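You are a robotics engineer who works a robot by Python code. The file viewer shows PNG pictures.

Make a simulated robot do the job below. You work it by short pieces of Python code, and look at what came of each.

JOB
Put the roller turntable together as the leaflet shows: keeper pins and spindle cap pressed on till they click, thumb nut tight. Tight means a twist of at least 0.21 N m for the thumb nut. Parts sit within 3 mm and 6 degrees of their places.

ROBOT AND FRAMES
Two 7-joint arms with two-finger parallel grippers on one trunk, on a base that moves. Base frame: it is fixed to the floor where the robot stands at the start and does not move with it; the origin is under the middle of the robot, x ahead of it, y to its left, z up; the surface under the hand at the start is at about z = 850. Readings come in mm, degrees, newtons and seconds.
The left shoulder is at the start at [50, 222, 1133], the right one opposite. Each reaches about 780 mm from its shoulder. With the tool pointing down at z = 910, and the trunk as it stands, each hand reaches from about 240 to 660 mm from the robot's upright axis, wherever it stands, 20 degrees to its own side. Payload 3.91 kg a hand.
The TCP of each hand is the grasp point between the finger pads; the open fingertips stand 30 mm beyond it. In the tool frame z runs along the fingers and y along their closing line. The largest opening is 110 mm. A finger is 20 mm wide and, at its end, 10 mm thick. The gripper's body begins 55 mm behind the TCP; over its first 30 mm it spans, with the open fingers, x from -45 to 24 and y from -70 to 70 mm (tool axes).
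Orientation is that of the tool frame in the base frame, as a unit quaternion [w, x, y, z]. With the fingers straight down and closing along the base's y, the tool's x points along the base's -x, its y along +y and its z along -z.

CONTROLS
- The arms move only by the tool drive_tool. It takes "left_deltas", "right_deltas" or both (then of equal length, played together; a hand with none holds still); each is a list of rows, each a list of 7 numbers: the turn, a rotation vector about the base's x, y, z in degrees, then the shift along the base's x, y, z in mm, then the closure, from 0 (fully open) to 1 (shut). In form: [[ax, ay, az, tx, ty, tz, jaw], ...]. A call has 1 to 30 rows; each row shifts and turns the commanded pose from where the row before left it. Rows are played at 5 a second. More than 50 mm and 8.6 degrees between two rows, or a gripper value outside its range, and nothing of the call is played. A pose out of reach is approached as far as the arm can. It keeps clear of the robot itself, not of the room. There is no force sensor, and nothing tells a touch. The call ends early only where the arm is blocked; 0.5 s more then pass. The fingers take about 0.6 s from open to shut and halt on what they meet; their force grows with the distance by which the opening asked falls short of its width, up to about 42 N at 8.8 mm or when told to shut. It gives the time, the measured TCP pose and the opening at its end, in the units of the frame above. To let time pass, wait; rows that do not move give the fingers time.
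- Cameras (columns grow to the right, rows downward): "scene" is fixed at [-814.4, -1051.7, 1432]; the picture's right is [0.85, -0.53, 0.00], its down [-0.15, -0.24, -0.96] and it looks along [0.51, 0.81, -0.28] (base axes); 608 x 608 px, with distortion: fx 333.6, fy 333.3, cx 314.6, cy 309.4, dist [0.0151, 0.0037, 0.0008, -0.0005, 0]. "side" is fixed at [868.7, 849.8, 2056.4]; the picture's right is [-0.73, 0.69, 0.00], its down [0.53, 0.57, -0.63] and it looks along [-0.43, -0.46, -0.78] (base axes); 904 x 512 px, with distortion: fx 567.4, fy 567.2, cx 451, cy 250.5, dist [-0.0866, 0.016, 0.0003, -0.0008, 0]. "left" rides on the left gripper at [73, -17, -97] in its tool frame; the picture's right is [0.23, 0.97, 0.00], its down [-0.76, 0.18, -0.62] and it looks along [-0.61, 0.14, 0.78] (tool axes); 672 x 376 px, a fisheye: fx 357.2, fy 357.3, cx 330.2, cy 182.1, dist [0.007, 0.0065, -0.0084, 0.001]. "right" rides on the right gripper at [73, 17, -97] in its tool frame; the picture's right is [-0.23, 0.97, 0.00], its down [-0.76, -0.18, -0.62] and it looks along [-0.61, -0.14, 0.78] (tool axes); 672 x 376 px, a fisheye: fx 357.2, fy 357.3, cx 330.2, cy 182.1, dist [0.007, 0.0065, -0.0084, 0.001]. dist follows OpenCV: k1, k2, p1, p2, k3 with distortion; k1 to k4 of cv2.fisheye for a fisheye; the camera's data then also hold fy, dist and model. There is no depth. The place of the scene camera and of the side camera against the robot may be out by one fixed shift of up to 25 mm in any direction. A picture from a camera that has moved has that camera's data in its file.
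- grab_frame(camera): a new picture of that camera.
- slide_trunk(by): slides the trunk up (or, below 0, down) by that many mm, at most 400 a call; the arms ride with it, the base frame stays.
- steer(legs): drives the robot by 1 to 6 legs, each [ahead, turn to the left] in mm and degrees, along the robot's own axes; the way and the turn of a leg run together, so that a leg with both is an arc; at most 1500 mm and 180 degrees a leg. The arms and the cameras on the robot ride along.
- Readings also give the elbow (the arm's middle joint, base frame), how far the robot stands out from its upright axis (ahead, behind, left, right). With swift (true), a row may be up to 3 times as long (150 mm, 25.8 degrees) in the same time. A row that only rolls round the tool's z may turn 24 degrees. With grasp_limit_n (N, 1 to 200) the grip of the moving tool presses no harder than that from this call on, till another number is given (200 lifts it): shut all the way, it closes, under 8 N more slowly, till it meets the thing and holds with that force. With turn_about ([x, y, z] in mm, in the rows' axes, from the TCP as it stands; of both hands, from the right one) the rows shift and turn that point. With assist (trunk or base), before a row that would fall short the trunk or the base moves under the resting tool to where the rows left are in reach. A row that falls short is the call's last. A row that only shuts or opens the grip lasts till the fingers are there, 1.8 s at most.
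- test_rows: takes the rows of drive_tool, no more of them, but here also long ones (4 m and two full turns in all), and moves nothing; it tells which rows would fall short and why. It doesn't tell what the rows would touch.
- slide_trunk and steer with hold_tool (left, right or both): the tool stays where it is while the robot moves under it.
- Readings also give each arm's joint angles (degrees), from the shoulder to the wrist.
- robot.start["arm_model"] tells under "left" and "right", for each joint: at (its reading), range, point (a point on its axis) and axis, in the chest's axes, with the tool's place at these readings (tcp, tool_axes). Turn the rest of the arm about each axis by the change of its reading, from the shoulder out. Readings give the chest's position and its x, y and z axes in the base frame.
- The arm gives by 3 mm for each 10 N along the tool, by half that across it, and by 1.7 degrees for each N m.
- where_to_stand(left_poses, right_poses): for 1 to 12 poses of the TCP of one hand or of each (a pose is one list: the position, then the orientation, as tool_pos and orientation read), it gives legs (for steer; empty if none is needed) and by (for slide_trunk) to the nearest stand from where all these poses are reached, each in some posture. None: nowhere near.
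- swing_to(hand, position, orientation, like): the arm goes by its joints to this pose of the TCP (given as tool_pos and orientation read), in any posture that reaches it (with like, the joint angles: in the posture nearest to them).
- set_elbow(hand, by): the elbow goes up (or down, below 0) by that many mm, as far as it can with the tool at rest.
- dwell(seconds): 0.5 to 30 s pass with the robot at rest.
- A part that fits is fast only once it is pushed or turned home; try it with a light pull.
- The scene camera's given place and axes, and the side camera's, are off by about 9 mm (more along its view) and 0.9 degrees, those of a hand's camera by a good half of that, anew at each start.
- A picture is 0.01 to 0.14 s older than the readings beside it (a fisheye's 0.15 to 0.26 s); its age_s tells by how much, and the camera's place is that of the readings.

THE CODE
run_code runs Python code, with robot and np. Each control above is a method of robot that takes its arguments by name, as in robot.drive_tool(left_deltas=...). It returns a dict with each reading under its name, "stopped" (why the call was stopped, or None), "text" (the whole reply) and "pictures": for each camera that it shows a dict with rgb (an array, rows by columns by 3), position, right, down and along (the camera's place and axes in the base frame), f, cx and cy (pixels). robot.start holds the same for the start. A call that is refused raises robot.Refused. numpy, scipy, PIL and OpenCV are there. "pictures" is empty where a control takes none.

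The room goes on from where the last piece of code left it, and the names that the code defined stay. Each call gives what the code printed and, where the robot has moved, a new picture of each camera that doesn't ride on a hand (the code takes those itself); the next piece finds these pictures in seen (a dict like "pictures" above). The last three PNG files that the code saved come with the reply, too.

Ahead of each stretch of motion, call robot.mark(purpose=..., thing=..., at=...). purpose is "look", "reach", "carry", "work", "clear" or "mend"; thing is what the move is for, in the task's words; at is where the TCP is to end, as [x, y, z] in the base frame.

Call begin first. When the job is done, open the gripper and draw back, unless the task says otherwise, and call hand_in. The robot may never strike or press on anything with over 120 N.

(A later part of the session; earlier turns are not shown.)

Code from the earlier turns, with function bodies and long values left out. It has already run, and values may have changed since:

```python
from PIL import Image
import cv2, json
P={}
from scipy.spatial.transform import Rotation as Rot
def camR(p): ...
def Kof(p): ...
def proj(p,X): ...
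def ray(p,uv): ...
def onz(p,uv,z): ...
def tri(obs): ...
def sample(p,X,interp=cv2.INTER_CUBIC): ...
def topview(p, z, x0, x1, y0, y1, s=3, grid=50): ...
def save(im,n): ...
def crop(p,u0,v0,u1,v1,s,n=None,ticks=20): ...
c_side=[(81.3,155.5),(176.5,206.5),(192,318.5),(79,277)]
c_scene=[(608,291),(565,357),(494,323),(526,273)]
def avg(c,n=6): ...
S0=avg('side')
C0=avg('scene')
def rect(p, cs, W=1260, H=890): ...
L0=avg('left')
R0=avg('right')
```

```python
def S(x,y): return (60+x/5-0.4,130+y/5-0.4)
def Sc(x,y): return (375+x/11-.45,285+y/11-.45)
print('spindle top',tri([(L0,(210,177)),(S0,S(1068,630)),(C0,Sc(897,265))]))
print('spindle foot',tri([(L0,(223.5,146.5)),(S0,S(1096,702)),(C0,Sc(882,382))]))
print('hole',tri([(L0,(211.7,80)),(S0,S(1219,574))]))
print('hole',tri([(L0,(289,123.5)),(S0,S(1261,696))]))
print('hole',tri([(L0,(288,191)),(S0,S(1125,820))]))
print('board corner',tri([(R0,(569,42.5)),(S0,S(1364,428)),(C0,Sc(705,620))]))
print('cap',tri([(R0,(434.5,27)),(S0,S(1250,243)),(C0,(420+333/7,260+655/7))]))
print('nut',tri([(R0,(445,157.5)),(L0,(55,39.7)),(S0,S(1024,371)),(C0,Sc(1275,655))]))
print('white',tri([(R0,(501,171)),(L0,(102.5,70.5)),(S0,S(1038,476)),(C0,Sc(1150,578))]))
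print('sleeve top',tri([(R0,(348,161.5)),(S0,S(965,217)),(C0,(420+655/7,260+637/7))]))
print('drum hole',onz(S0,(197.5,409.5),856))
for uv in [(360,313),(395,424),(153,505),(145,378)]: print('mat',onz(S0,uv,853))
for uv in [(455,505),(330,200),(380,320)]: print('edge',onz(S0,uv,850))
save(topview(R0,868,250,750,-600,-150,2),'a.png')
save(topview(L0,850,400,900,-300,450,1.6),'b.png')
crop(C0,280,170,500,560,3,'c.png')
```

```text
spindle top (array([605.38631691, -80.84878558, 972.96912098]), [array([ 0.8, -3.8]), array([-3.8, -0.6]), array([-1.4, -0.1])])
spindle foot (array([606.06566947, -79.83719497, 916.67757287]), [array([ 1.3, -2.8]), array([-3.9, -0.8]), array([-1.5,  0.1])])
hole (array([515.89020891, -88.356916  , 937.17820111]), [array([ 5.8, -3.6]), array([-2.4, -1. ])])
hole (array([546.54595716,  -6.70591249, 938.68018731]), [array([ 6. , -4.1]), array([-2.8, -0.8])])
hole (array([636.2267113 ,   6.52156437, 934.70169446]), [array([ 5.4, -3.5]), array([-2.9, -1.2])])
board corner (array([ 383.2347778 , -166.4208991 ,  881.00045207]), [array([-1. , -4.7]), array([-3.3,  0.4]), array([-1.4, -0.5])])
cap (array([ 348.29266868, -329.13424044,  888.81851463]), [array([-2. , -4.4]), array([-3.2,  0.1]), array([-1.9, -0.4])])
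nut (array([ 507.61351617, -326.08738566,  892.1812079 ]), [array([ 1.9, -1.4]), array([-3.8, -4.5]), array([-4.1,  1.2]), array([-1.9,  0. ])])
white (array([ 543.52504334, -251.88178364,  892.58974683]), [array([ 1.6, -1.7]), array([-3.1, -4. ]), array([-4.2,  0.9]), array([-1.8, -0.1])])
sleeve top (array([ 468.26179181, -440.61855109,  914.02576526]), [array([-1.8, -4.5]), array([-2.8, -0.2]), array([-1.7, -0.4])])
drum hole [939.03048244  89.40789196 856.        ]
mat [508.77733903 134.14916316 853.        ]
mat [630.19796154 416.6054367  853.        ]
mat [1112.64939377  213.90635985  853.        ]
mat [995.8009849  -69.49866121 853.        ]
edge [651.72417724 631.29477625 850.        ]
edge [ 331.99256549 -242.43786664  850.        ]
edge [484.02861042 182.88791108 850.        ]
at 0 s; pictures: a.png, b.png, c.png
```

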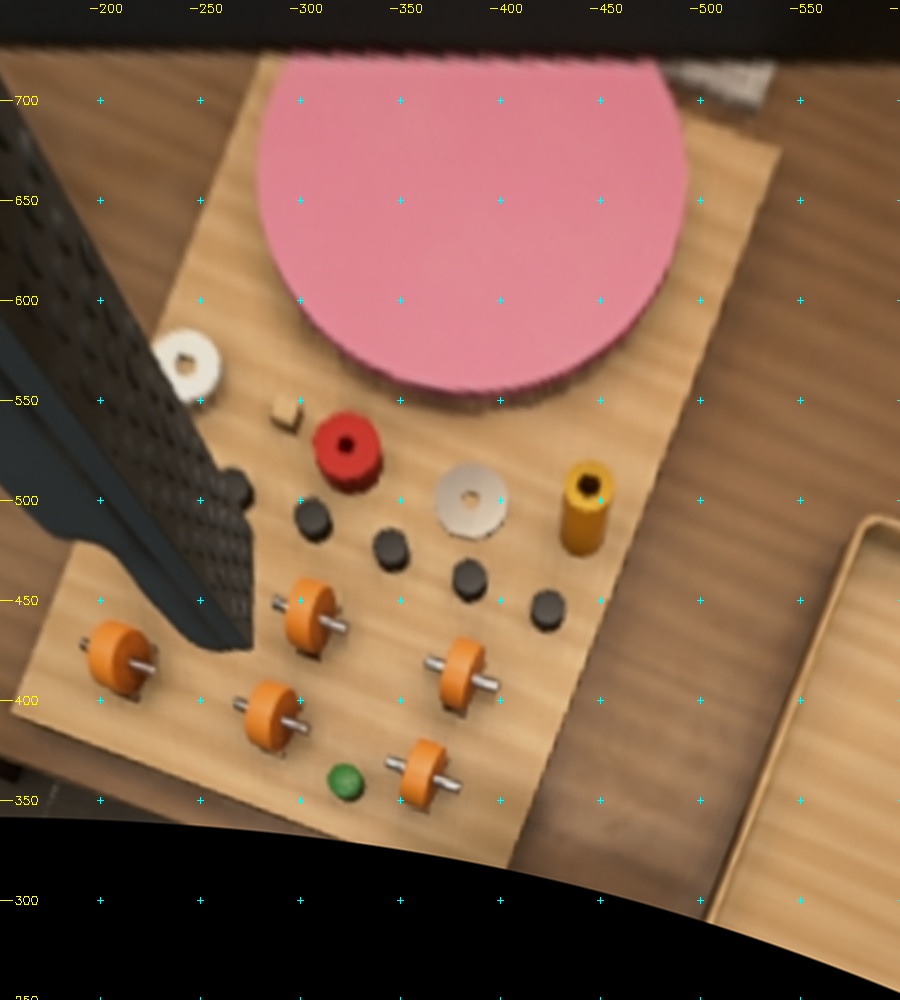

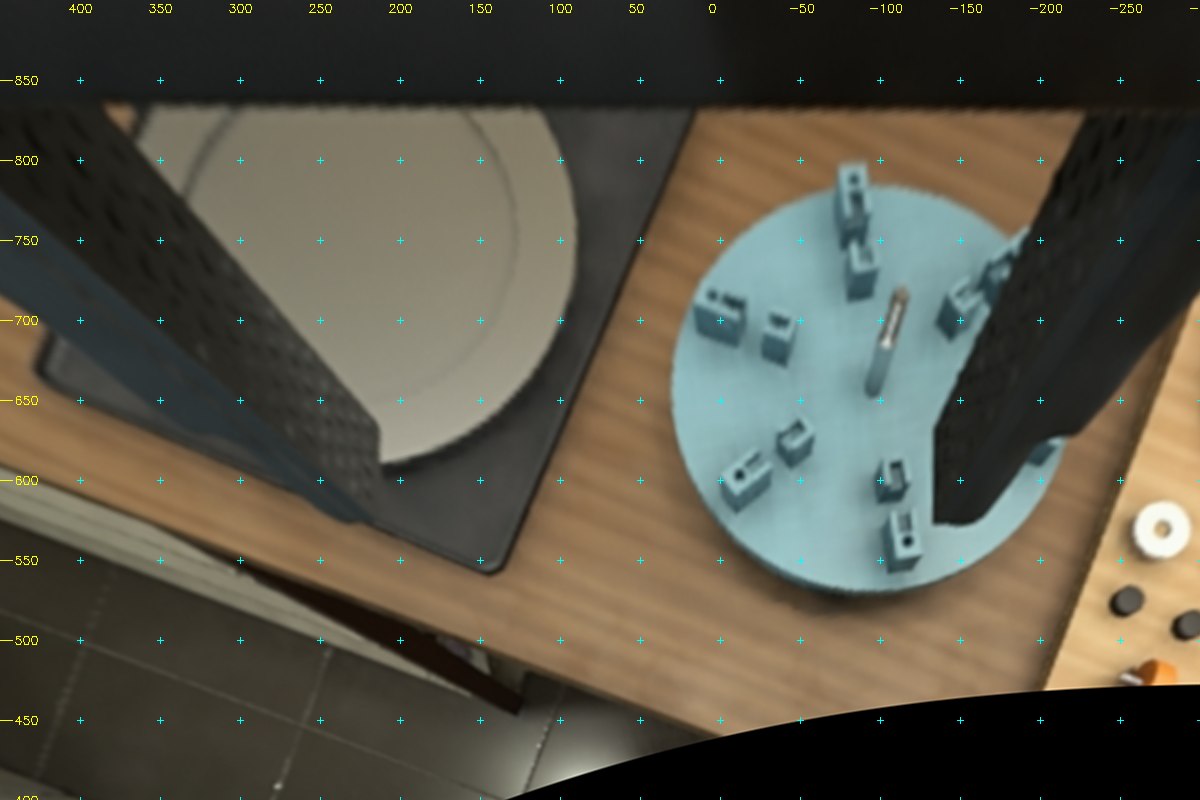

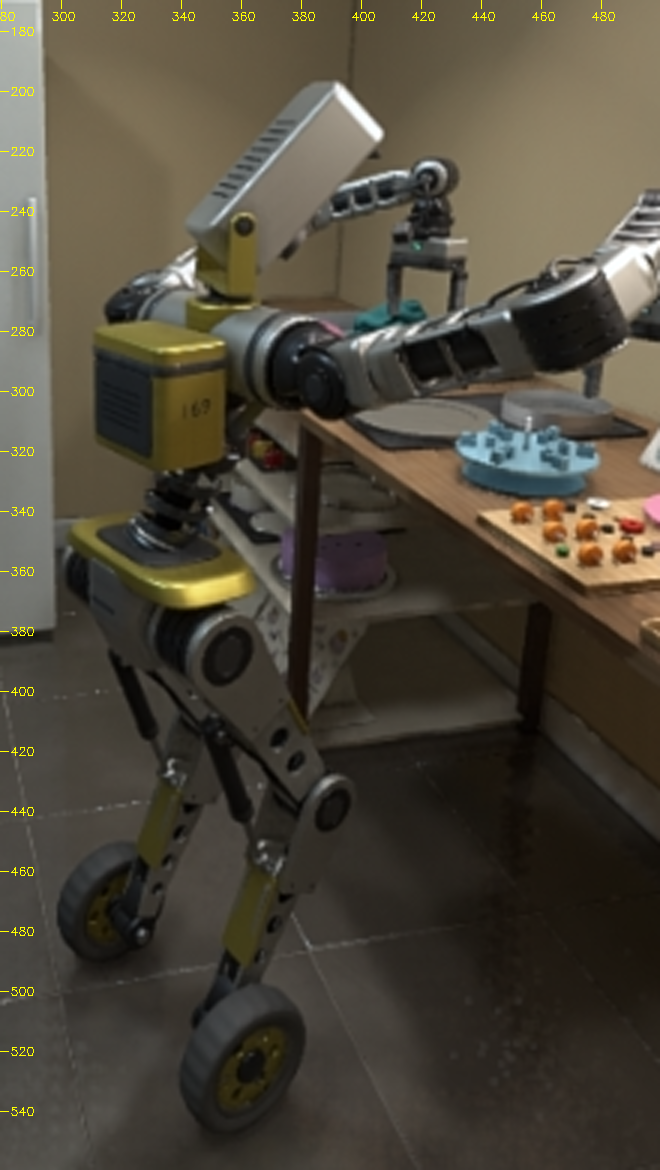

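```python
from scipy.optimize import least_squares
AM=robot.start['arm_model']
def fk(h,q,elbow=False):
    m=AM[h]; R=np.eye(3); t=np.zeros(3); pts=[]
    for a,p,q0,qi in zip(m['axis'],m['point'],m['at'],q):
        a=np.array(a)/np.linalg.norm(a); p=np.array(p); pts.append(R@p+t)
        Ri=Rot.from_rotvec(a*np.radians(qi-q0)).as_matrix()
        t=R@(p-Ri@p)+t; R=R@Ri
    out=(R@np.array(m['tcp'])+t, R@np.array(m['tool_axes']).T)
    return out+(pts,) if elbow else out
def ik(h,pos,Rm,q0):
    rg=np.array(AM[h]['range']); q0=np.clip(q0,rg[:,0]+1,rg[:,1]-1)
    def f(q):
        p,R=fk(h,q); return np.r_[p-pos,Rot.from_matrix(R@Rm.T).as_rotvec()*300,(q-q0)*0.003]
    s=least_squares(f,q0,bounds=(rg[:,0],rg[:,1])); return s.x,np.linalg.norm(s.fun[:6])
RD=np.diag([-1.,1,-1])
def Rz(a): return Rot.from_euler('z',a,degrees=True).as_matrix()
def Ry(a): return Rot.from_euler('y',a,degrees=True).as_matrix()
def Rx(a): return Rot.from_euler('x',a,degrees=True).as_matrix()
def ori(psi,pitch=0,roll=0): return Rz(psi)@Ry(-pitch)@RD@Rz(roll)
def quat(R):
    q=Rot.from_matrix(R).as_quat(); return [q[3],q[0],q[1],q[2]]
def q2R(q): return Rot.from_quat([q[1],q[2],q[3],q[0]]).as_matrix()
PHI=-20.3
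def uv2xy(u,v): return (Rz(PHI)@[u,v,0])[:2]
def xy2uv(p): return (Rz(-PHI)@[p[0],p[1],0])[:2]
def chk(h,pos,R,stand,q0=None,zc=1133):
    x,y,a=stand; Rb=Rz(a)
    q,e=ik(h,Rb.T@(np.array(pos)-[x,y,zc]),Rb.T@R,np.array(AM[h]['at'] if q0 is None else q0))
    return np.round(q),round(e,1)
stand=(*uv2xy(170,145),PHI); print(stand)
for nm,pos,psi in [('roller',(355,-365,910),70),('roller',(410,-210,910),70),('sleeve',(470,-440,920),-20),
   ('st6',(680,-70,1000),6),('pin6',(700,-68,1000),6),('st66',(645,7,1000),66),('st126',(553,-3,1000),126),('st126',(553,-3,1000),-54),('st306',(661,-153,1000),126),('nut',(607,-78,1030),-90),('nut',(607,-78,1030),170)]:
    print(nm,psi,chk('right',pos,ori(psi),stand))
for nm,pos,psi in [('drum',(855,125,900),70),('drum',(855,125,900),-110),('drumplace',(517,-45,1030),-110),('park',(560,300,1100),-60)]:
    print(nm,psi,chk('left',pos,ori(psi),stand))
def endpose(legs,x=0,y=0,a=0):
    for L,t in legs:
        c=L if abs(t)<1e-6 else L*np.sin(np.radians(t/2))/np.radians(t/2)
        x+=c*np.cos(np.radians(a+t/2)); y+=c*np.sin(np.radians(a+t/2)); a+=t
    return x,y,a
s=least_squares(lambda L:np.array(endpose([(L[0],50),(L[1],-70.3)])[:2])-stand[:2],[100,100]); print(s.x)
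```

```text
(np.float64(209.7467883621447), np.float64(77.01483475127168), -20.3)
roller 70 (array([-22.,  77.,  21., 131.,  80., -97., -55.]), np.float64(0.0))
roller 70 (array([-48., 135.,  34., 139.,  93., -54., -12.]), np.float64(0.0))
sleeve -20 (array([-43., 122.,  21.,  99., 111., -62.,  21.]), np.float64(0.0))
st6 6 (array([-66., 147.,  73., 104., 108., -69.,  41.]), np.float64(132.7))
pin6 6 (array([-66., 147.,  72., 103., 108., -68.,  39.]), np.float64(146.6))
st66 66 (array([-66., 147.,  76., 113., 107., -66., -10.]), np.float64(160.9))
st126 126 (array([-66., 147.,  79., 122., 107., -71., -61.]), np.float64(110.6))
st126 -54 (array([-66., 147.,  79., 122., 107., -71., 119.]), np.float64(110.7))
st306 126 (array([-66., 147.,  70.,  97., 109., -74., -87.]), np.float64(75.7))
nut -90 (array([-66., 147.,  79., 109., 109., -78., 143.]), np.float64(82.2))
nut 170 (array([-36., 147.,  26., 111., 163., -41., 172.]), np.float64(216.0))
drum 70 (array([ 89.,  31., -99.,  53., -85.,  82., -68.]), np.float64(0.0))
drum -110 (array([ 115.,   29., -147.,  103., -112.,   40., -172.]), np.float64(183.8))
drumplace -110 (array([  82.,   10.,  -65.,  109.,  -90.,  114., -172.]), np.float64(0.8))
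park -60 (array([ 149.,   87., -111.,  131.,  -61.,  115., -169.]), np.float64(0.0))
[121.19656204 113.94317845]
at 0 s; pictures: none, as the robot has not moved
```

```python
qr=[90,20,70,70,80,-100,60]
for nm,pos,psi in [('roller',(355,-365,910),70),('roller',(410,-210,910),70),('sleeve',(470,-440,920),-20),
   ('st6',(680,-70,1000),6),('pin6',(700,-68,1000),6),('st66',(645,7,1000),66),('st126',(553,-3,1000),126),('st186',(516,-88,1000),6),('st306',(661,-153,1000),126),('nut',(607,-78,1030),-70),('nut',(607,-78,1030),170)]:
    print(nm,psi,chk('right',pos,ori(psi),stand,qr))
pp=[list(p)+quat(ori(s)) for p,s in [((355,-365,910),70),((470,-440,920),-20),((700,-68,1000),6),((645,7,1000),66),((553,-3,1000),126),((661,-153,1000),126)]]
print(robot.where_to_stand(right_poses=pp,left_poses=[[855,125,900]+quat(ori(70))])['text'])
```

```text
roller 70 (array([ 22.,  98., -33., 131.,  88., -77., -53.]), np.float64(0.0))
roller 70 (array([  38.,   50.,  -41.,  139.,   72., -115.,  -19.]), np.float64(0.0))
sleeve -20 (array([  34.,   54.,  -16.,   99.,   62., -115.,   18.]), np.float64(0.0))
st6 6 (array([  77.,   -2.,  -56.,   67.,   62., -115.,   33.]), np.float64(0.0))
pin6 6 (array([  77.,   -7.,  -51.,   59.,   55., -115.,   27.]), np.float64(0.0))
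st66 66 (array([  77.,   -8.,  -60.,   73.,   66., -115.,  -14.]), np.float64(0.0))
st126 126 (array([  77.,    3.,  -66.,  101.,   80., -115.,  -54.]), np.float64(0.0))
st186 6 (array([  75.,   21.,  -63.,  115.,   86., -115.,   64.]), np.float64(0.0))
st306 126 (array([  77.,   12.,  -57.,   76.,   68., -115.,  -91.]), np.float64(0.0))
nut -70 (array([  82.,   10.,  -63.,   90.,   81., -115.,  126.]), np.float64(0.0))
nut 170 (array([  39.,  -23.,   -9.,   91.,  -15., -115.,  172.]), np.float64(169.5))
legs: [[0.0, 26.6], [335.4, 0.0], [0.0, -56.6]]
by: 100.0
at 0 s; pictures: scene, side
```

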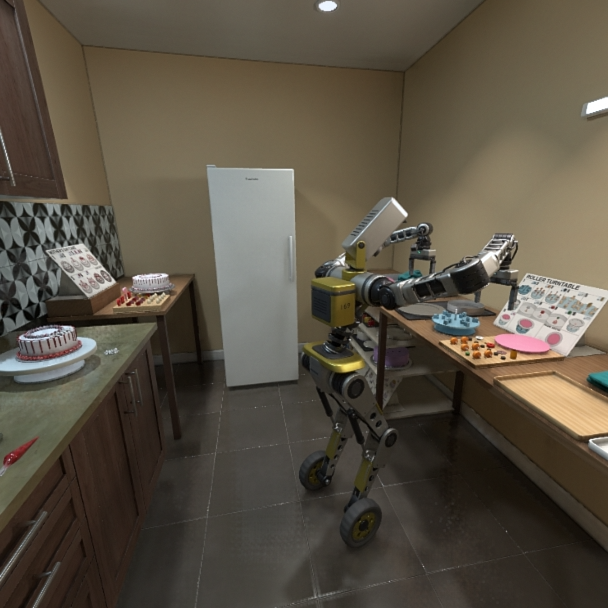

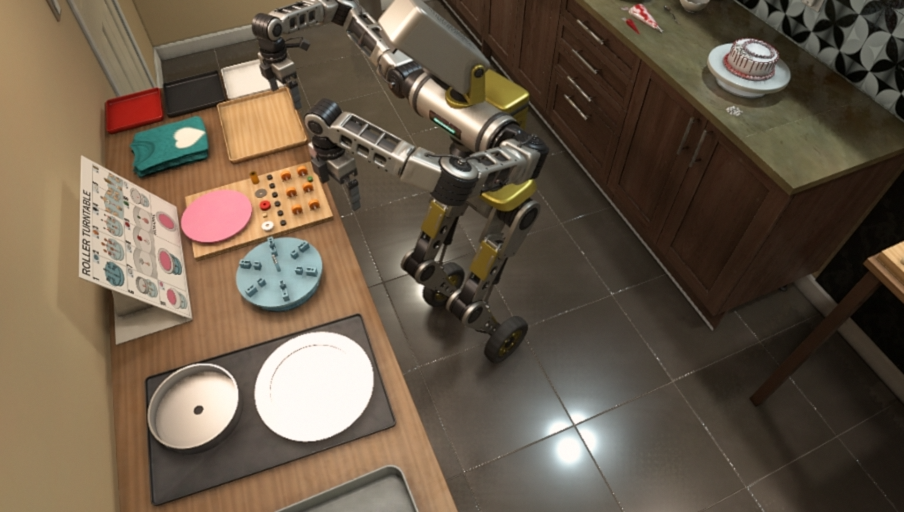

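```python
crop(S0,380,20,580,370,4,'a.png',10)
for z in (820,850):
  print([np.round(onz(C0,uv,z)) for uv in [(364,359),(338,365),(303,344)]])
for nm,pos,psi in [('roller',(355,-365,910),70),('roller',(410,-210,910),70),('sleeve',(470,-440,920),-20),
   ('st6',(680,-70,1000),6),('pin6',(700,-68,960),6),('st66',(645,7,960),66),('st126',(553,-3,1000),126),('st186',(516,-88,1000),6),('st306',(661,-153,1000),126),('nut',(607,-78,1030),-70),('nut',(607,-78,1030),170)]:
    print(nm,psi,chk('right',pos,ori(psi),(*uv2xy(190,170),PHI),[40,70,10,90,90,-90,0],1213))
print(chk('left',(855,125,900),ori(70),(*uv2xy(190,170),PHI),None,1213))
```

```text
[array([ 68., -45., 820.]), array([-62., -33., 820.]), array([-70., 242., 820.])]
[array([ 25., -94., 850.]), array([-98., -83., 850.]), array([-106.,  179.,  850.])]
roller 70 (array([  8., 100., -40., 127.,  78., -59., -54.]), np.float64(0.0))
roller 70 (array([  19.,   58.,  -41.,  139.,   56., -100.,  -28.]), np.float64(0.0))
sleeve -20 (array([ 22.,  61., -20.,  97.,  64., -97.,  15.]), np.float64(0.0))
st6 6 (array([  61.,    2.,  -53.,   79.,   51., -115.,   32.]), np.float64(0.0))
pin6 6 (array([  59.,   -0.,  -54.,   71.,   47., -108.,   27.]), np.float64(0.0))
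st66 66 (array([  59.,   -1.,  -65.,   83.,   55., -109.,  -15.]), np.float64(0.0))
st126 126 (array([  62.,    8.,  -68.,  110.,   68., -114.,  -55.]), np.float64(0.0))
st186 6 (array([  58.,   26.,  -62.,  123.,   71., -115.,   60.]), np.float64(0.0))
st306 126 (array([  66.,   19.,  -59.,   86.,   64., -109.,  -90.]), np.float64(0.0))
nut -70 (array([  66.,   15.,  -61.,  101.,   70., -115.,  125.]), np.float64(0.0))
nut 170 (array([  20.,  -23.,  -14.,  106.,  -21., -115.,  172.]), np.float64(121.8))
(array([  82.,   30., -100.,   57.,  -88.,   74.,  -62.]), np.float64(0.0))
at 0 s; pictures: a.png
```

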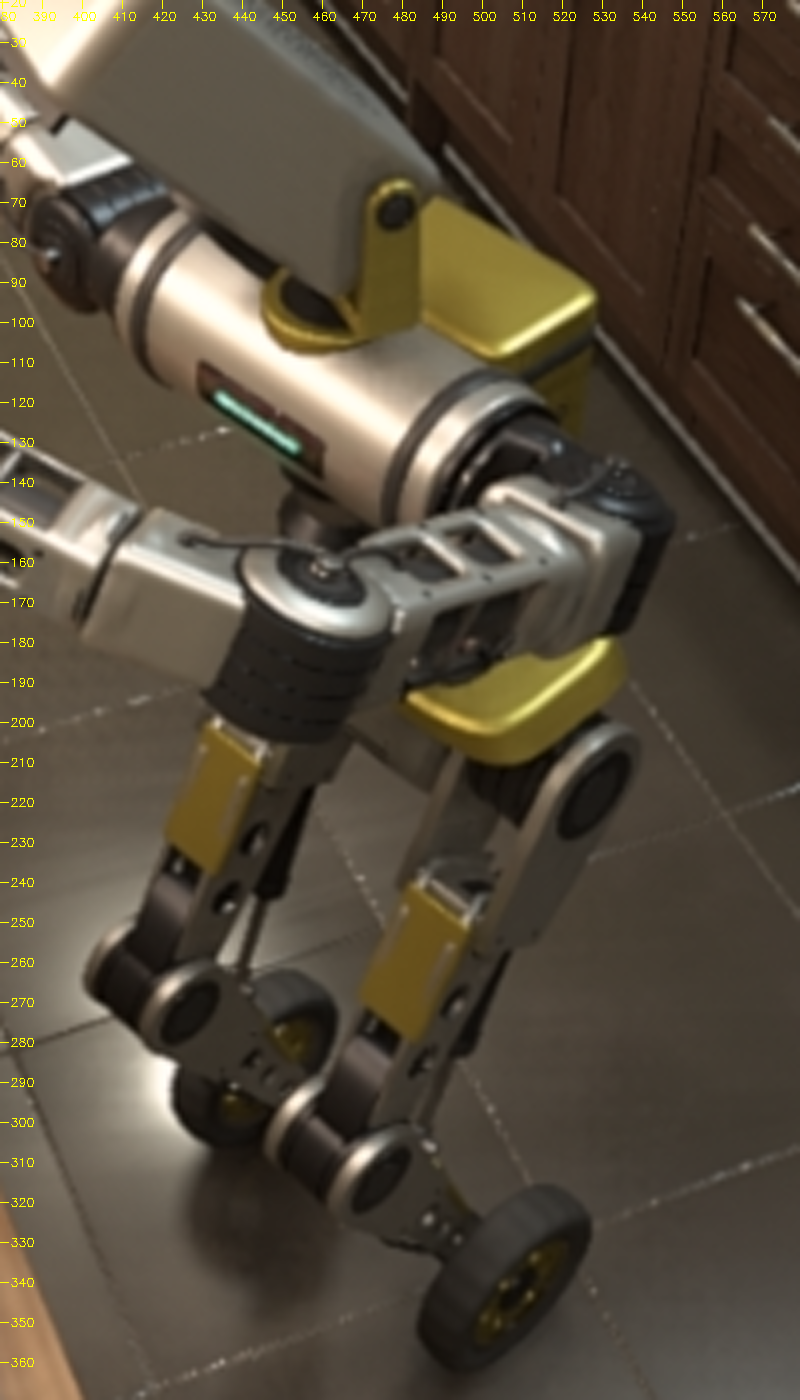

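```python
tgt=uv2xy(185,165)
s=least_squares(lambda L:np.array(endpose([(L[0],54),(L[1],-74.3)])[:2])-tgt,[100,100]); print(s.x,tgt)
LOG=[]
def show(r):
    print({k:v for k,v in r.items() if k not in('pictures','text') and (k.startswith(('left','right','time','robot','chest pos','stopped')))})
robot.mark(purpose='reach',thing='rollers on the parts board',at=[380,-360,1205])
r=robot.steer(legs=[[float(s.x[0]),54],[float(s.x[1]),-74.3]]); show(r)
r=robot.slide_trunk(by=75); show(r); LAST=r
VIEWS=[]
def look(c,tag='',n=3):
    rs=[robot.grab_frame(camera=c) for i in range(n)]
    p=dict(rs[-1]['pictures'][c]); p['rgb']=np.clip(np.mean([q['pictures'][c]['rgb'].astype(float) for q in rs],0)+.5,0,255).astype(np.uint8)
    p['cam']=c; p['tag']=tag; p['read']={k:v for k,v in rs[-1].items() if k not in('pictures','text')}; p['last']={k:v for k,v in LAST.items() if k not in('pictures','text')}
    p['id']=len(VIEWS); VIEWS.append(p); return p
for p in (L0,R0): p['id']=len(VIEWS); VIEWS.append(p)
L0['cam']='left'; R0['cam']='right'
L1=look('left'); R1=look('right'); print(L1['read']); print(L1['position'],R1['position'])
crop(L1,0,0,672,376,2,'l.png',50); crop(R1,0,0,672,376,2,'r.png',50)
```

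```text
[116.57888245 146.60409172] [230.75383541  90.56857867]
{'stopped': None, 'time': 6.3, 'left_tool_pos': [649.6, -52.5, 1152.4], 'left_orientation': [0.0, 0.173, 0.985, 0.0], 'left_grip_width': 109.9, 'left_joint angles': [113.6, 9.5, -83.4, 72.0, -70.3, 106.5, -113.2], 'left_elbow': [614.3, 220.7, 1252.1], 'right_tool_pos': [387.1, -417.8, 1130.2], 'right_orientation': [0.001, 0.174, 0.985, 0.0], 'right_grip_width': 110.3, 'right_joint angles': [6.8, 110.9, 13.4, 104.8, 116.1, -103.3, 19.1], 'right_elbow': [110.1, -393.5, 1244.7], 'robot x, y, heading': [226.1, 92.6, -20.3], 'chest position': [226.4, 92.5, 1131.9]}
{'stopped': None, 'time': 7.8, 'left_tool_pos': [648.3, -54.1, 1226.9], 'left_orientation': [0.0, 0.173, 0.985, 0.0], 'left_grip_width': 109.9, 'left_joint angles': [113.5, 9.5, -83.4, 72.0, -70.4, 106.6, -113.2], 'left_elbow': [614.4, 218.6, 1328.7], 'right_tool_pos': [387.2, -417.9, 1203.9], 'right_orientation': [0.002, 0.174, 0.985, 0.001], 'right_grip_width': 110.3, 'right_joint angles': [6.8, 110.9, 13.5, 104.7, 116.1, -103.3, 19.1], 'right_elbow': [109.6, -396.6, 1318.8], 'robot x, y, heading': [226.2, 92.5, -20.3], 'chest position': [227.6, 93.9, 1206.6]}
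{'stopped': None, 'taken': ''}
[ 575.2  -46.1 1323.8] [ 325.4 -378.  1302.3]
at 8 s; pictures: scene, side, l.png, r.png
```

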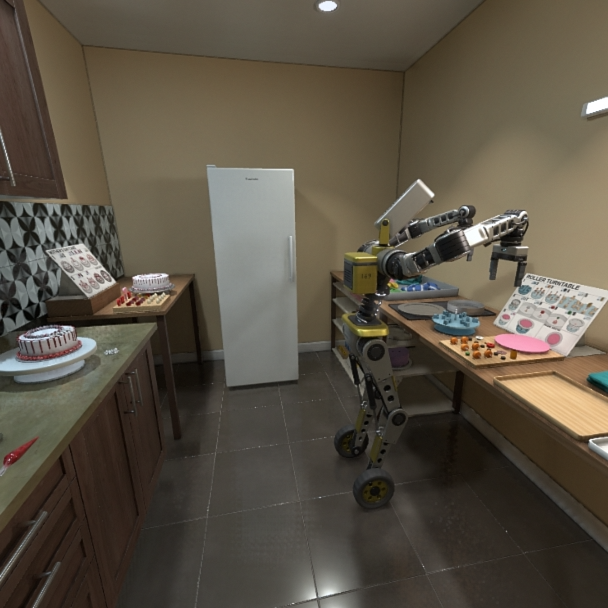

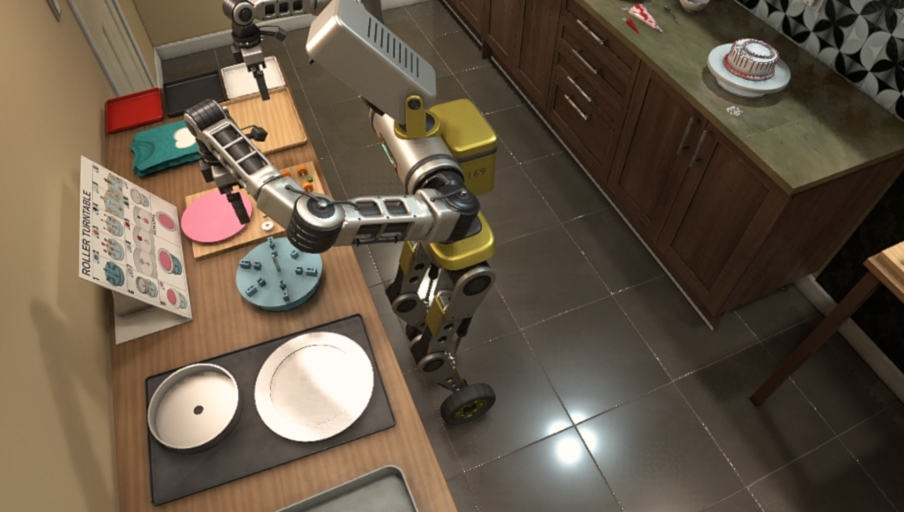

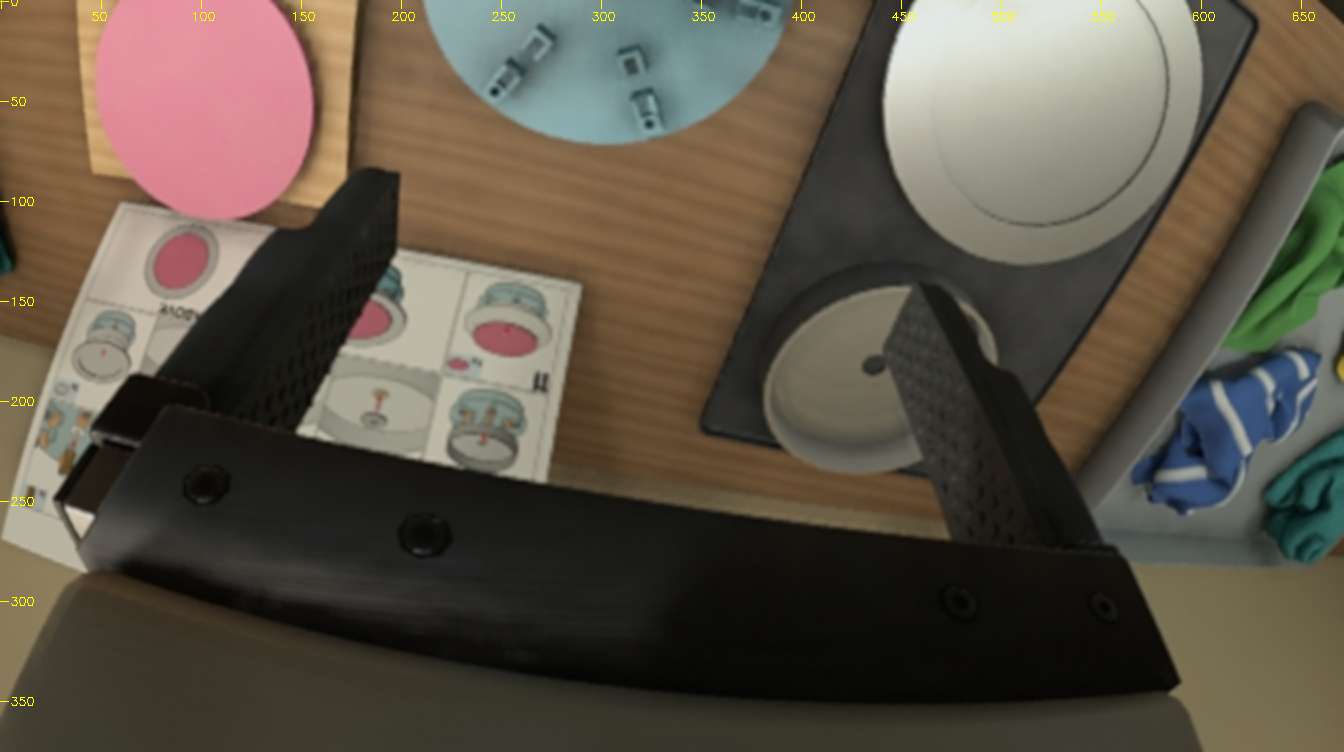

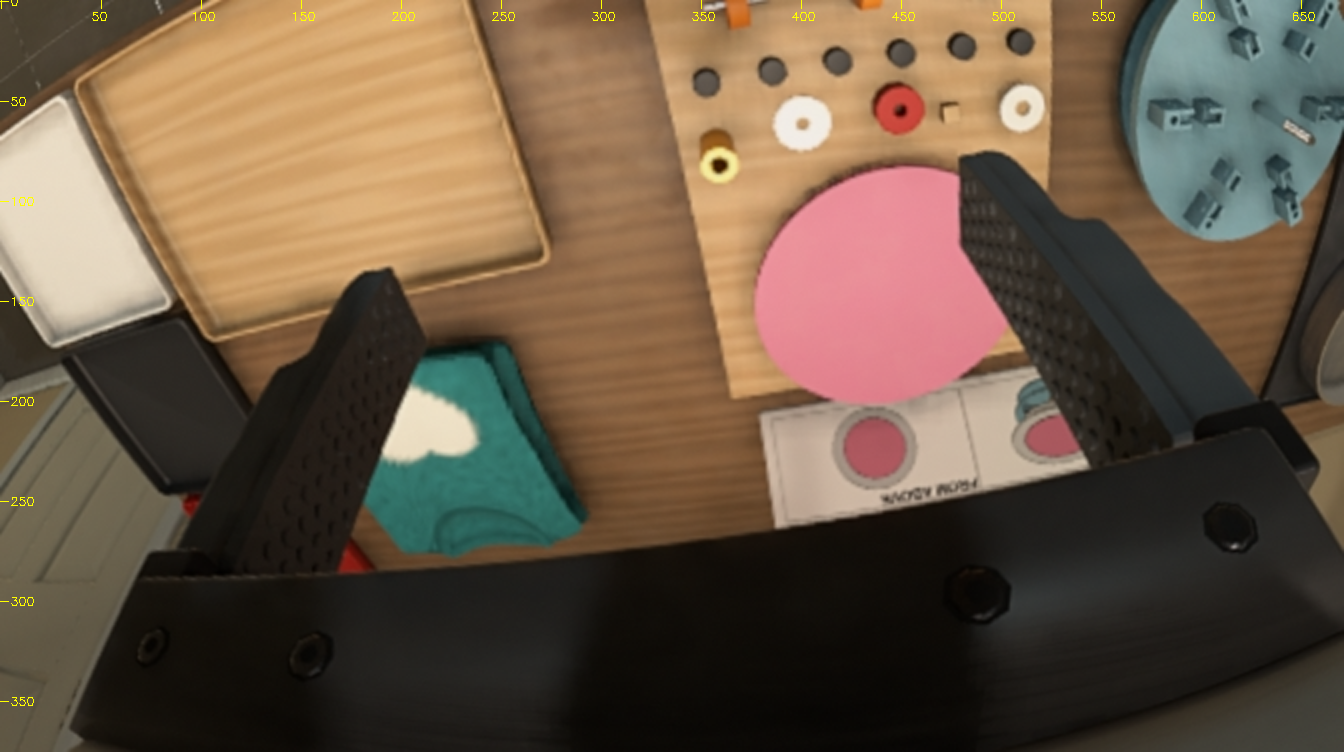

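```python
CMD={'left':np.array([648.9,-53.3,1226.8,-20.0,0,0]),'right':np.array([387.2,-417.8,1204.7,-20.05,0,0])}
JAW={'left':0.0,'right':0.0}
def jw(mm): return float(np.clip(1-mm/110,0,1))
def dense(pts,blend):
    pts=[np.array(p,float) for p in pts]; out=[pts[0]]
    def L(d): return max(np.linalg.norm(d[:3]),np.linalg.norm(d[3:])*4.5,1e-6)
    cur=pts[0]
    for i in range(1,len(pts)):
        p=pts[i]
        if i<len(pts)-1 and blend[i-1]>0:
            a=p-pts[i-1]; b=pts[i+1]-p
            A=p-a*min(blend[i-1]/L(a),.5); B=p+b*min(blend[i-1]/L(b),.5)
            out+=list(np.linspace(cur,A,60)[1:])
            out+=[(1-t)**2*A+2*t*(1-t)*p+t*t*B for t in np.linspace(0,1,60)[1:]]; cur=B
        else:
            out+=list(np.linspace(cur,p,60)[1:]); cur=p
    return np.array(out)
def full(h,w,prev):
    w=list(w); return np.array(w+list(prev[len(w):]),float)
def plan(h,wps,v=36,blend=25,wmax=8.0,acc=12,vend=None):
    pts=[CMD[h]]
    for w in wps: pts.append(full(h,w,pts[-1]))
    if np.isscalar(blend): blend=[blend]*len(pts)
    D=dense(pts,blend); d=np.diff(D,axis=0)
    ds=np.maximum(np.linalg.norm(d[:,:3],axis=1),np.linalg.norm(d[:,3:],axis=1)*v/wmax)+1e-9
    s=np.r_[0,np.cumsum(ds)]; Ltot=s[-1]
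    ss=np.linspace(0,Ltot,801); sm=(ss[1:]+ss[:-1])/2
    vv=np.minimum(v,np.minimum(np.sqrt(2*acc*sm),np.sqrt(2*(vend or acc)*(Ltot-sm))))
    t=np.r_[0,np.cumsum(np.diff(ss)/vv)]
    return D,s,ss,t
def rows_of(h,pl,n,jaw):
    if pl is None: Q=np.array([CMD[h]]*(n+1))
    else:
        D,s,ss,t=pl; sk=np.interp(np.linspace(0,t[-1],n+1),t,ss)
        Q=np.stack([np.interp(sk,s,D[:,i]) for i in range(6)],1)
    rows=[]; j=JAW[h]
    for k in range(1,n+1):
        for fr,val in (jaw or []):
            if (k-1)>=fr*(n-1)-1e-9: j=val
        rv=Rot.from_matrix(ori(*Q[k,3:])@ori(*Q[k-1,3:]).T).as_rotvec(degrees=True)
        rows.append([float(x) for x in np.r_[rv,Q[k,:3]-Q[k-1,:3],j]])
    return rows,Q
def eul(R,near):
    f=lambda e:np.r_[Rot.from_matrix(ori(*e)@R.T).as_rotvec(degrees=True),1e-3*(e-near)]
    return least_squares(f,near).x
def meas(r,h):
    return np.r_[r[h+'_tool_pos'],eul(q2R(r[h+'_orientation']),CMD[h][3:])]
HIST=[]
def report(r,hs):
    for h in hs:
        m=meas(r,h); HIST.append((h,CMD[h].copy(),m,r[h+'_joint angles'],r['chest position']))
        dr=Rot.from_matrix(q2R(r[h+'_orientation'])@ori(*CMD[h][3:]).T).as_rotvec(degrees=True)
        print(h,'t',r['time'],'cmd',np.round(CMD[h],1).tolist(),'err',np.round(m[:3]-CMD[h][:3],1).tolist(),np.round(dr,2).tolist(),'w',r[h+'_grip_width'],'q',[int(x) for x in r[h+'_joint angles']],'chest',r['chest position'],('STOP '+str(r['stopped'])) if r['stopped'] else '')
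def mv(right=None,left=None,rjaw=None,ljaw=None,test=False,nmin=1,extra={},**kw):
    global LAST
    W={'right':right,'left':left}; J={'right':rjaw,'left':ljaw}
    hs=[h for h in W if W[h] is not None or J[h] is not None]
    pls={h:(plan(h,W[h],**kw) if W[h] is not None else None) for h in hs}
    n=max([nmin]+[int(np.ceil(p[3][-1])) for p in pls.values() if p is not None])
    RR={h:rows_of(h,pls[h],n,J[h] if not np.isscalar(J[h]) else [(0,J[h])]) for h in hs}
    if test:
        k=int(np.ceil(n/30)); a={}
        for h in hs:
            Q=RR[h][1]; idx=list(range(0,n,k))+[n]
            a[h+'_deltas']=[[float(x) for x in np.r_[Rot.from_matrix(ori(*Q[b,3:])@ori(*Q[c,3:]).T).as_rotvec(degrees=True),Q[b,:3]-Q[c,:3],RR[h][0][b-1][6]]] for c,b in zip(idx[:-1],idx[1:])]
        t=robot.test_rows(**a)['text']; print(n,'rows:',t); return t
    for i in range(0,n,30):
        r=robot.drive_tool(**{h+'_deltas':RR[h][0][i:i+30] for h in hs},**extra); LAST=r
        for h in hs: CMD[h]=RR[h][1][min(i+30,n)].copy(); JAW[h]=RR[h][0][min(i+30,n)-1][6]
        if r['stopped']:
            report(r,hs); print(r['text']); raise RuntimeError('stopped')
    report(r,hs); return r
_look=look
def look(c,tag='',n=3):
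    p=_look(c,tag,n)
    if c in CMD: p['cmd']=CMD[c].copy()
    return p
L1['cmd']=CMD['left'].copy(); R1['cmd']=CMD['right'].copy()
L0['cmd']=np.array([446.3,7.3,1152.1,0,0,0]); R0['cmd']=np.array([325.6,-424.4,1130.8,0,0,0])
LP=list(uv2xy(470,400))+[1120,-20]
mv(right=[[372,-385,1085,25]],left=[LP],test=True)
mv(right=[[372,-385,1085,25],[356,-366,985,70]],test=True)
```

```text
12 rows: every row is in reach
15 rows: every row is in reach
at 8 s; pictures: scene, side
```

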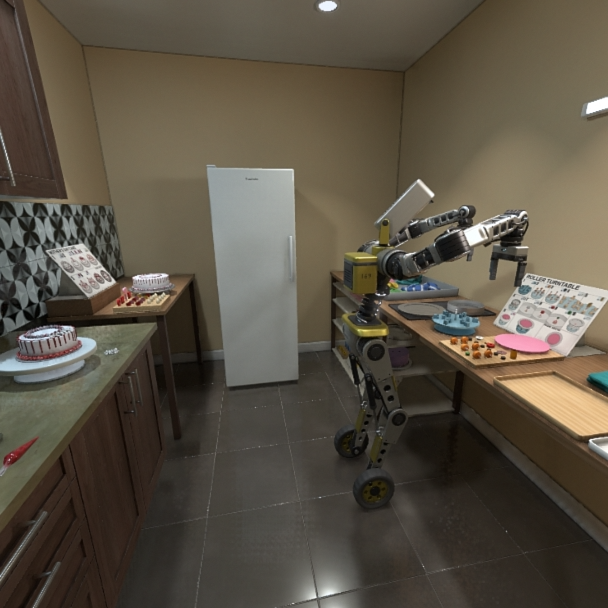

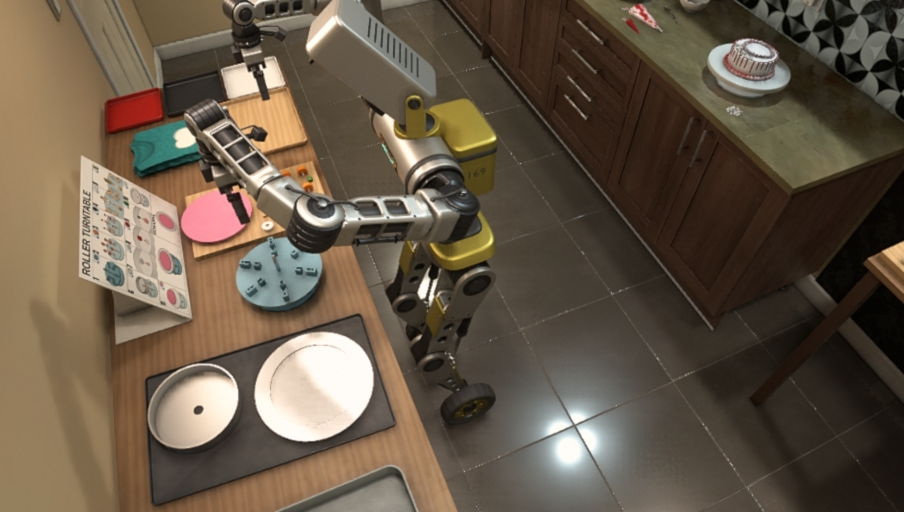

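```python
robot.mark(purpose='reach',thing='first roller',at=[356,-366,912])
mv(right=[[368,-385,1070,25]],left=[LP])
L2=look('left'); R2=look('right')
mv(right=[[356,-366,975,70]],rjaw=jw(48))
R3=look('right')
for p,n in((L2,'a'),(R2,'b'),(R3,'c')): crop(p,0,0,672,376,2,n+'.png',50); print(p['position'],p['along'],p['right'])
```

```text
right t 10.6 cmd [368.0, -385.0, 1070.0, 25.0, 0.0, 0.0] err [1.2, -1.5, -0.6] [-0.25, 0.06, -0.04] w 110.3 q [29, 104, -26, 124, 102, -86, -18] chest [227.4, 94.0, 1206.9] 
left t 10.6 cmd [579.6, 212.1, 1120.0, -20.0, 0.0, 0.0] err [0.1, 0.2, 0.7] [-0.11, 0.02, -0.04] w 109.9 q [108, 68, -85, 135, -69, 100, -110] chest [227.4, 94.0, 1206.9] 
right t 12.8 cmd [356.0, -366.0, 975.0, 70.0, 0.0, 0.0] err [-1.8, 0.3, -1.8] [0.07, -0.09, 0.05] w 47.7 q [25, 103, -42, 130, 88, -69, -57] chest [227.4, 94.0, 1206.8] 
[ 503.3  220.3 1215.8] [ 0.6191 -0.076  -0.7817] [ 0.1199  0.9928 -0.0015]
[ 296.7 -402.1 1167.1] [ 0.6076  0.1248 -0.7843] [-0.2069  0.9783 -0.0047]
[ 314.  -430.  1069.1] [ 0.3395  0.5229 -0.7819] [-0.838   0.5458  0.0011]
at 13 s; pictures: scene, side, a.png, b.png, c.png
```

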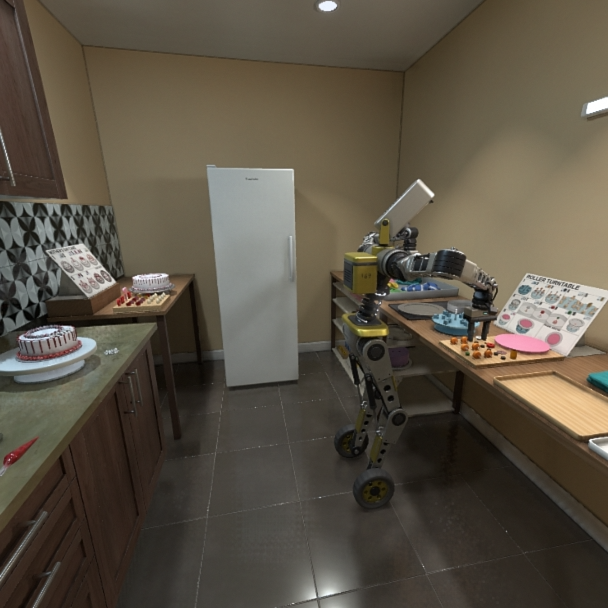

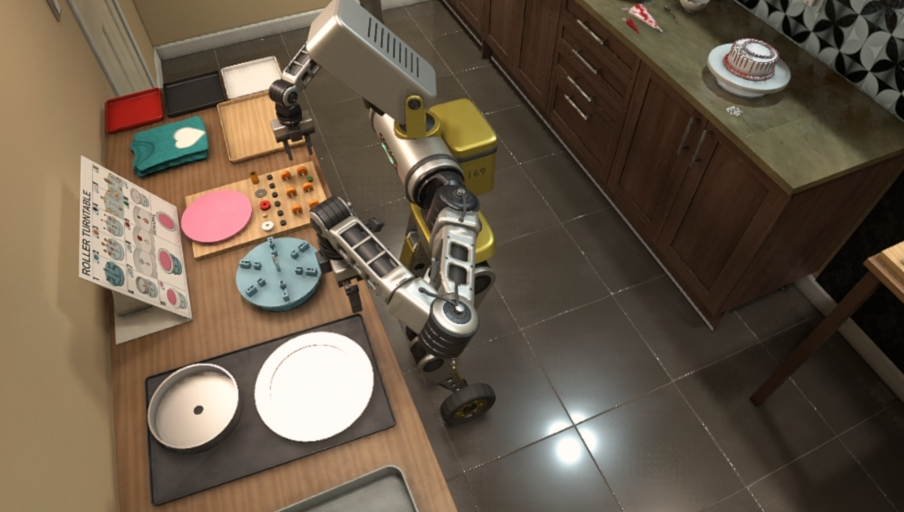

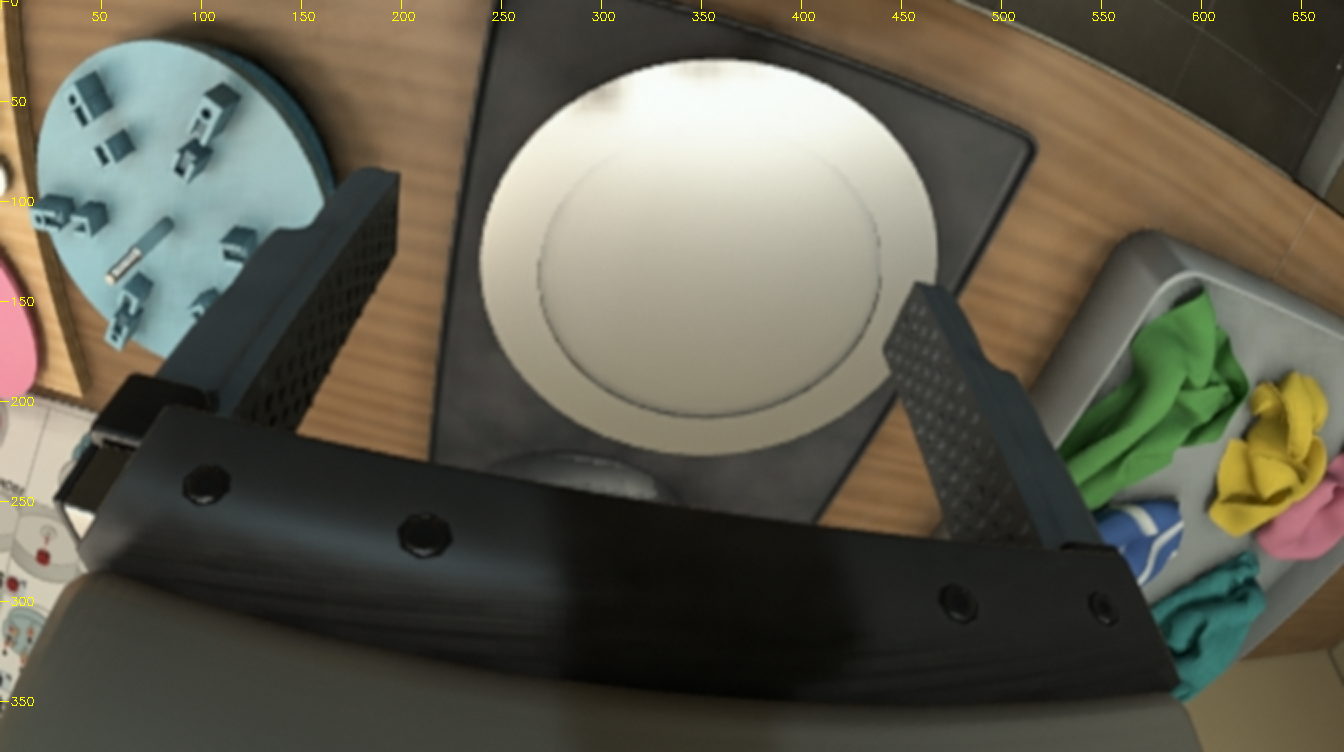

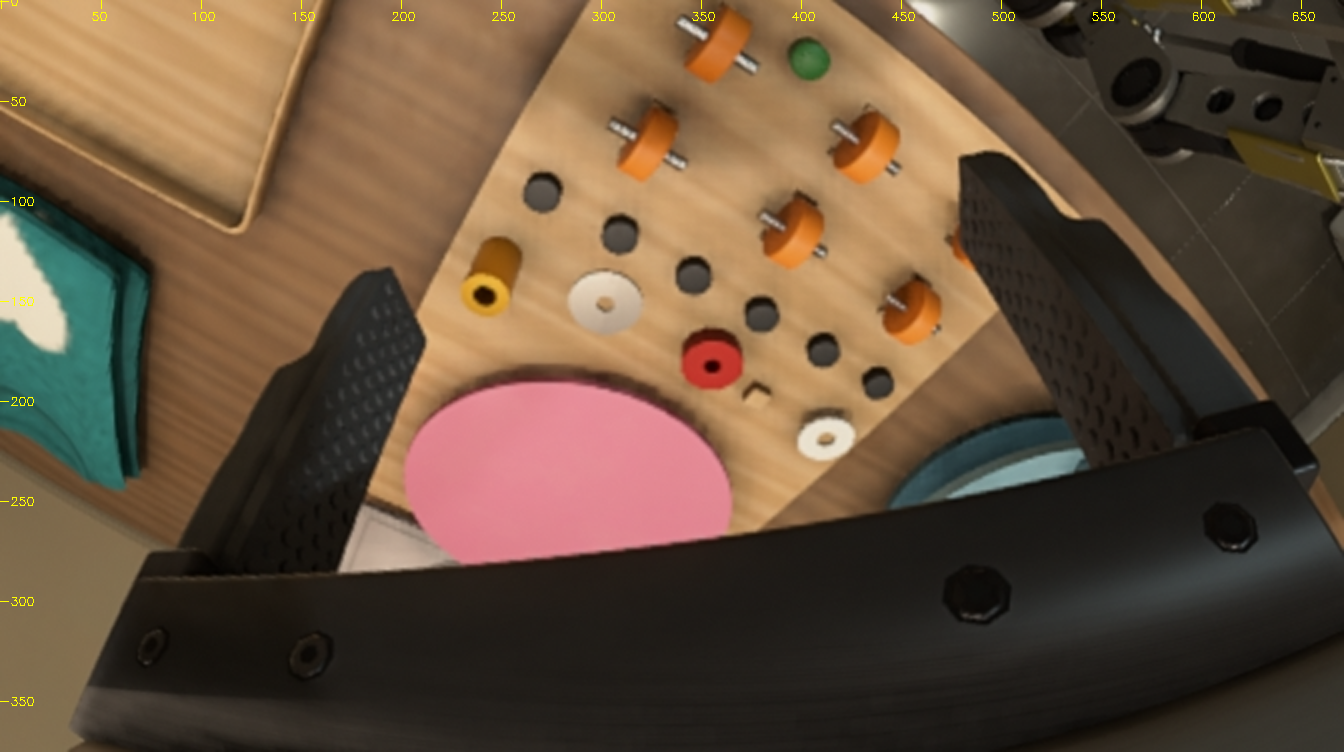

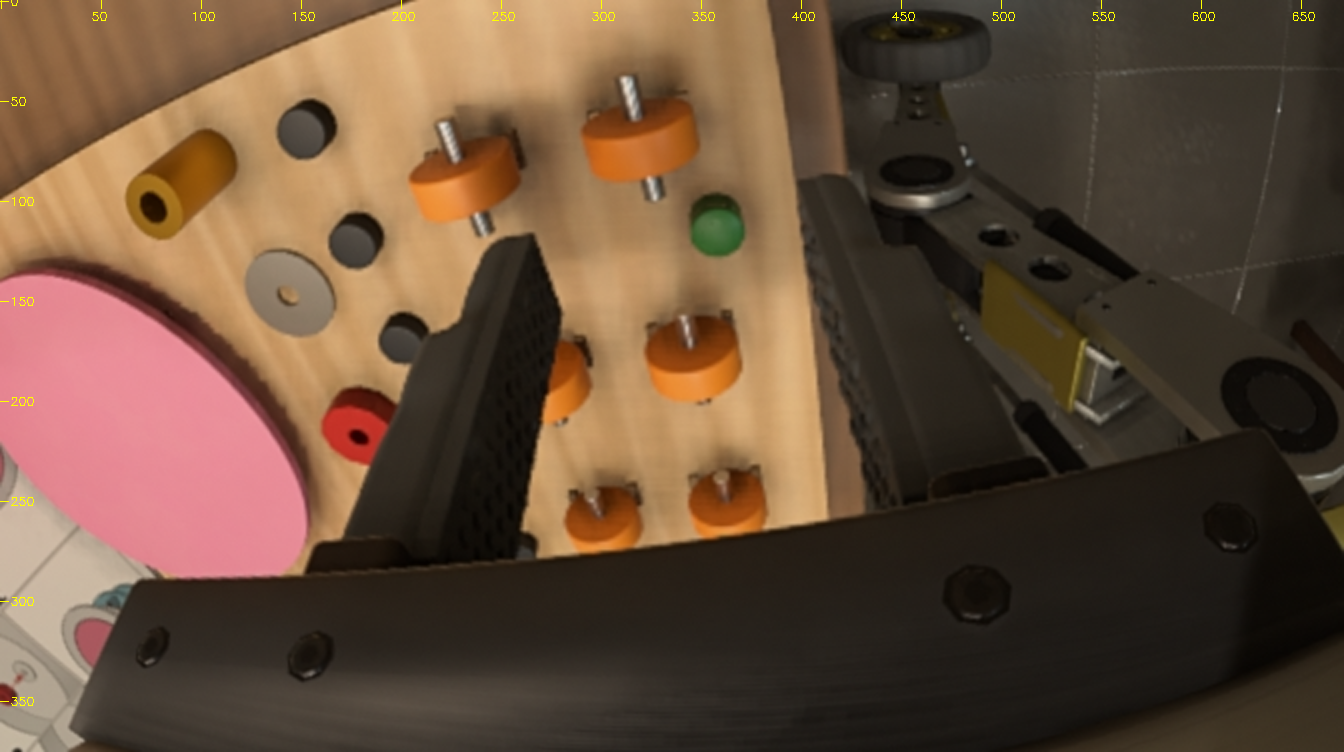

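```python
def gam(im,g=0.55): return (255*(im/255.)**g).astype(np.uint8)
def mosaic(ims,ncol):
    h=max(i.shape[0] for i in ims); w=max(i.shape[1] for i in ims)
    M=np.zeros((h*-(-len(ims)//ncol),w*ncol,3),np.uint8)
    for k,i in enumerate(ims): M[k//ncol*h:k//ncol*h+i.shape[0],k%ncol*w:k%ncol*w+i.shape[1]]=i
    return M
save(mosaic([crop(gam(R2['rgb']),160,120,230,190,8,None,10),crop(gam(R2['rgb']),460,65,530,135,8,None,10),crop(gam(R3['rgb']),225,105,295,175,8,None,10),crop(gam(R3['rgb']),380,75,450,145,8,None,10)],2),'a.png')
crop(R3,190,20,400,140,7,'b.png',10)
crop(R3,50,30,230,240,5,'c.png',10)
```

```text
at 13 s; pictures: a.png, b.png, c.png
```

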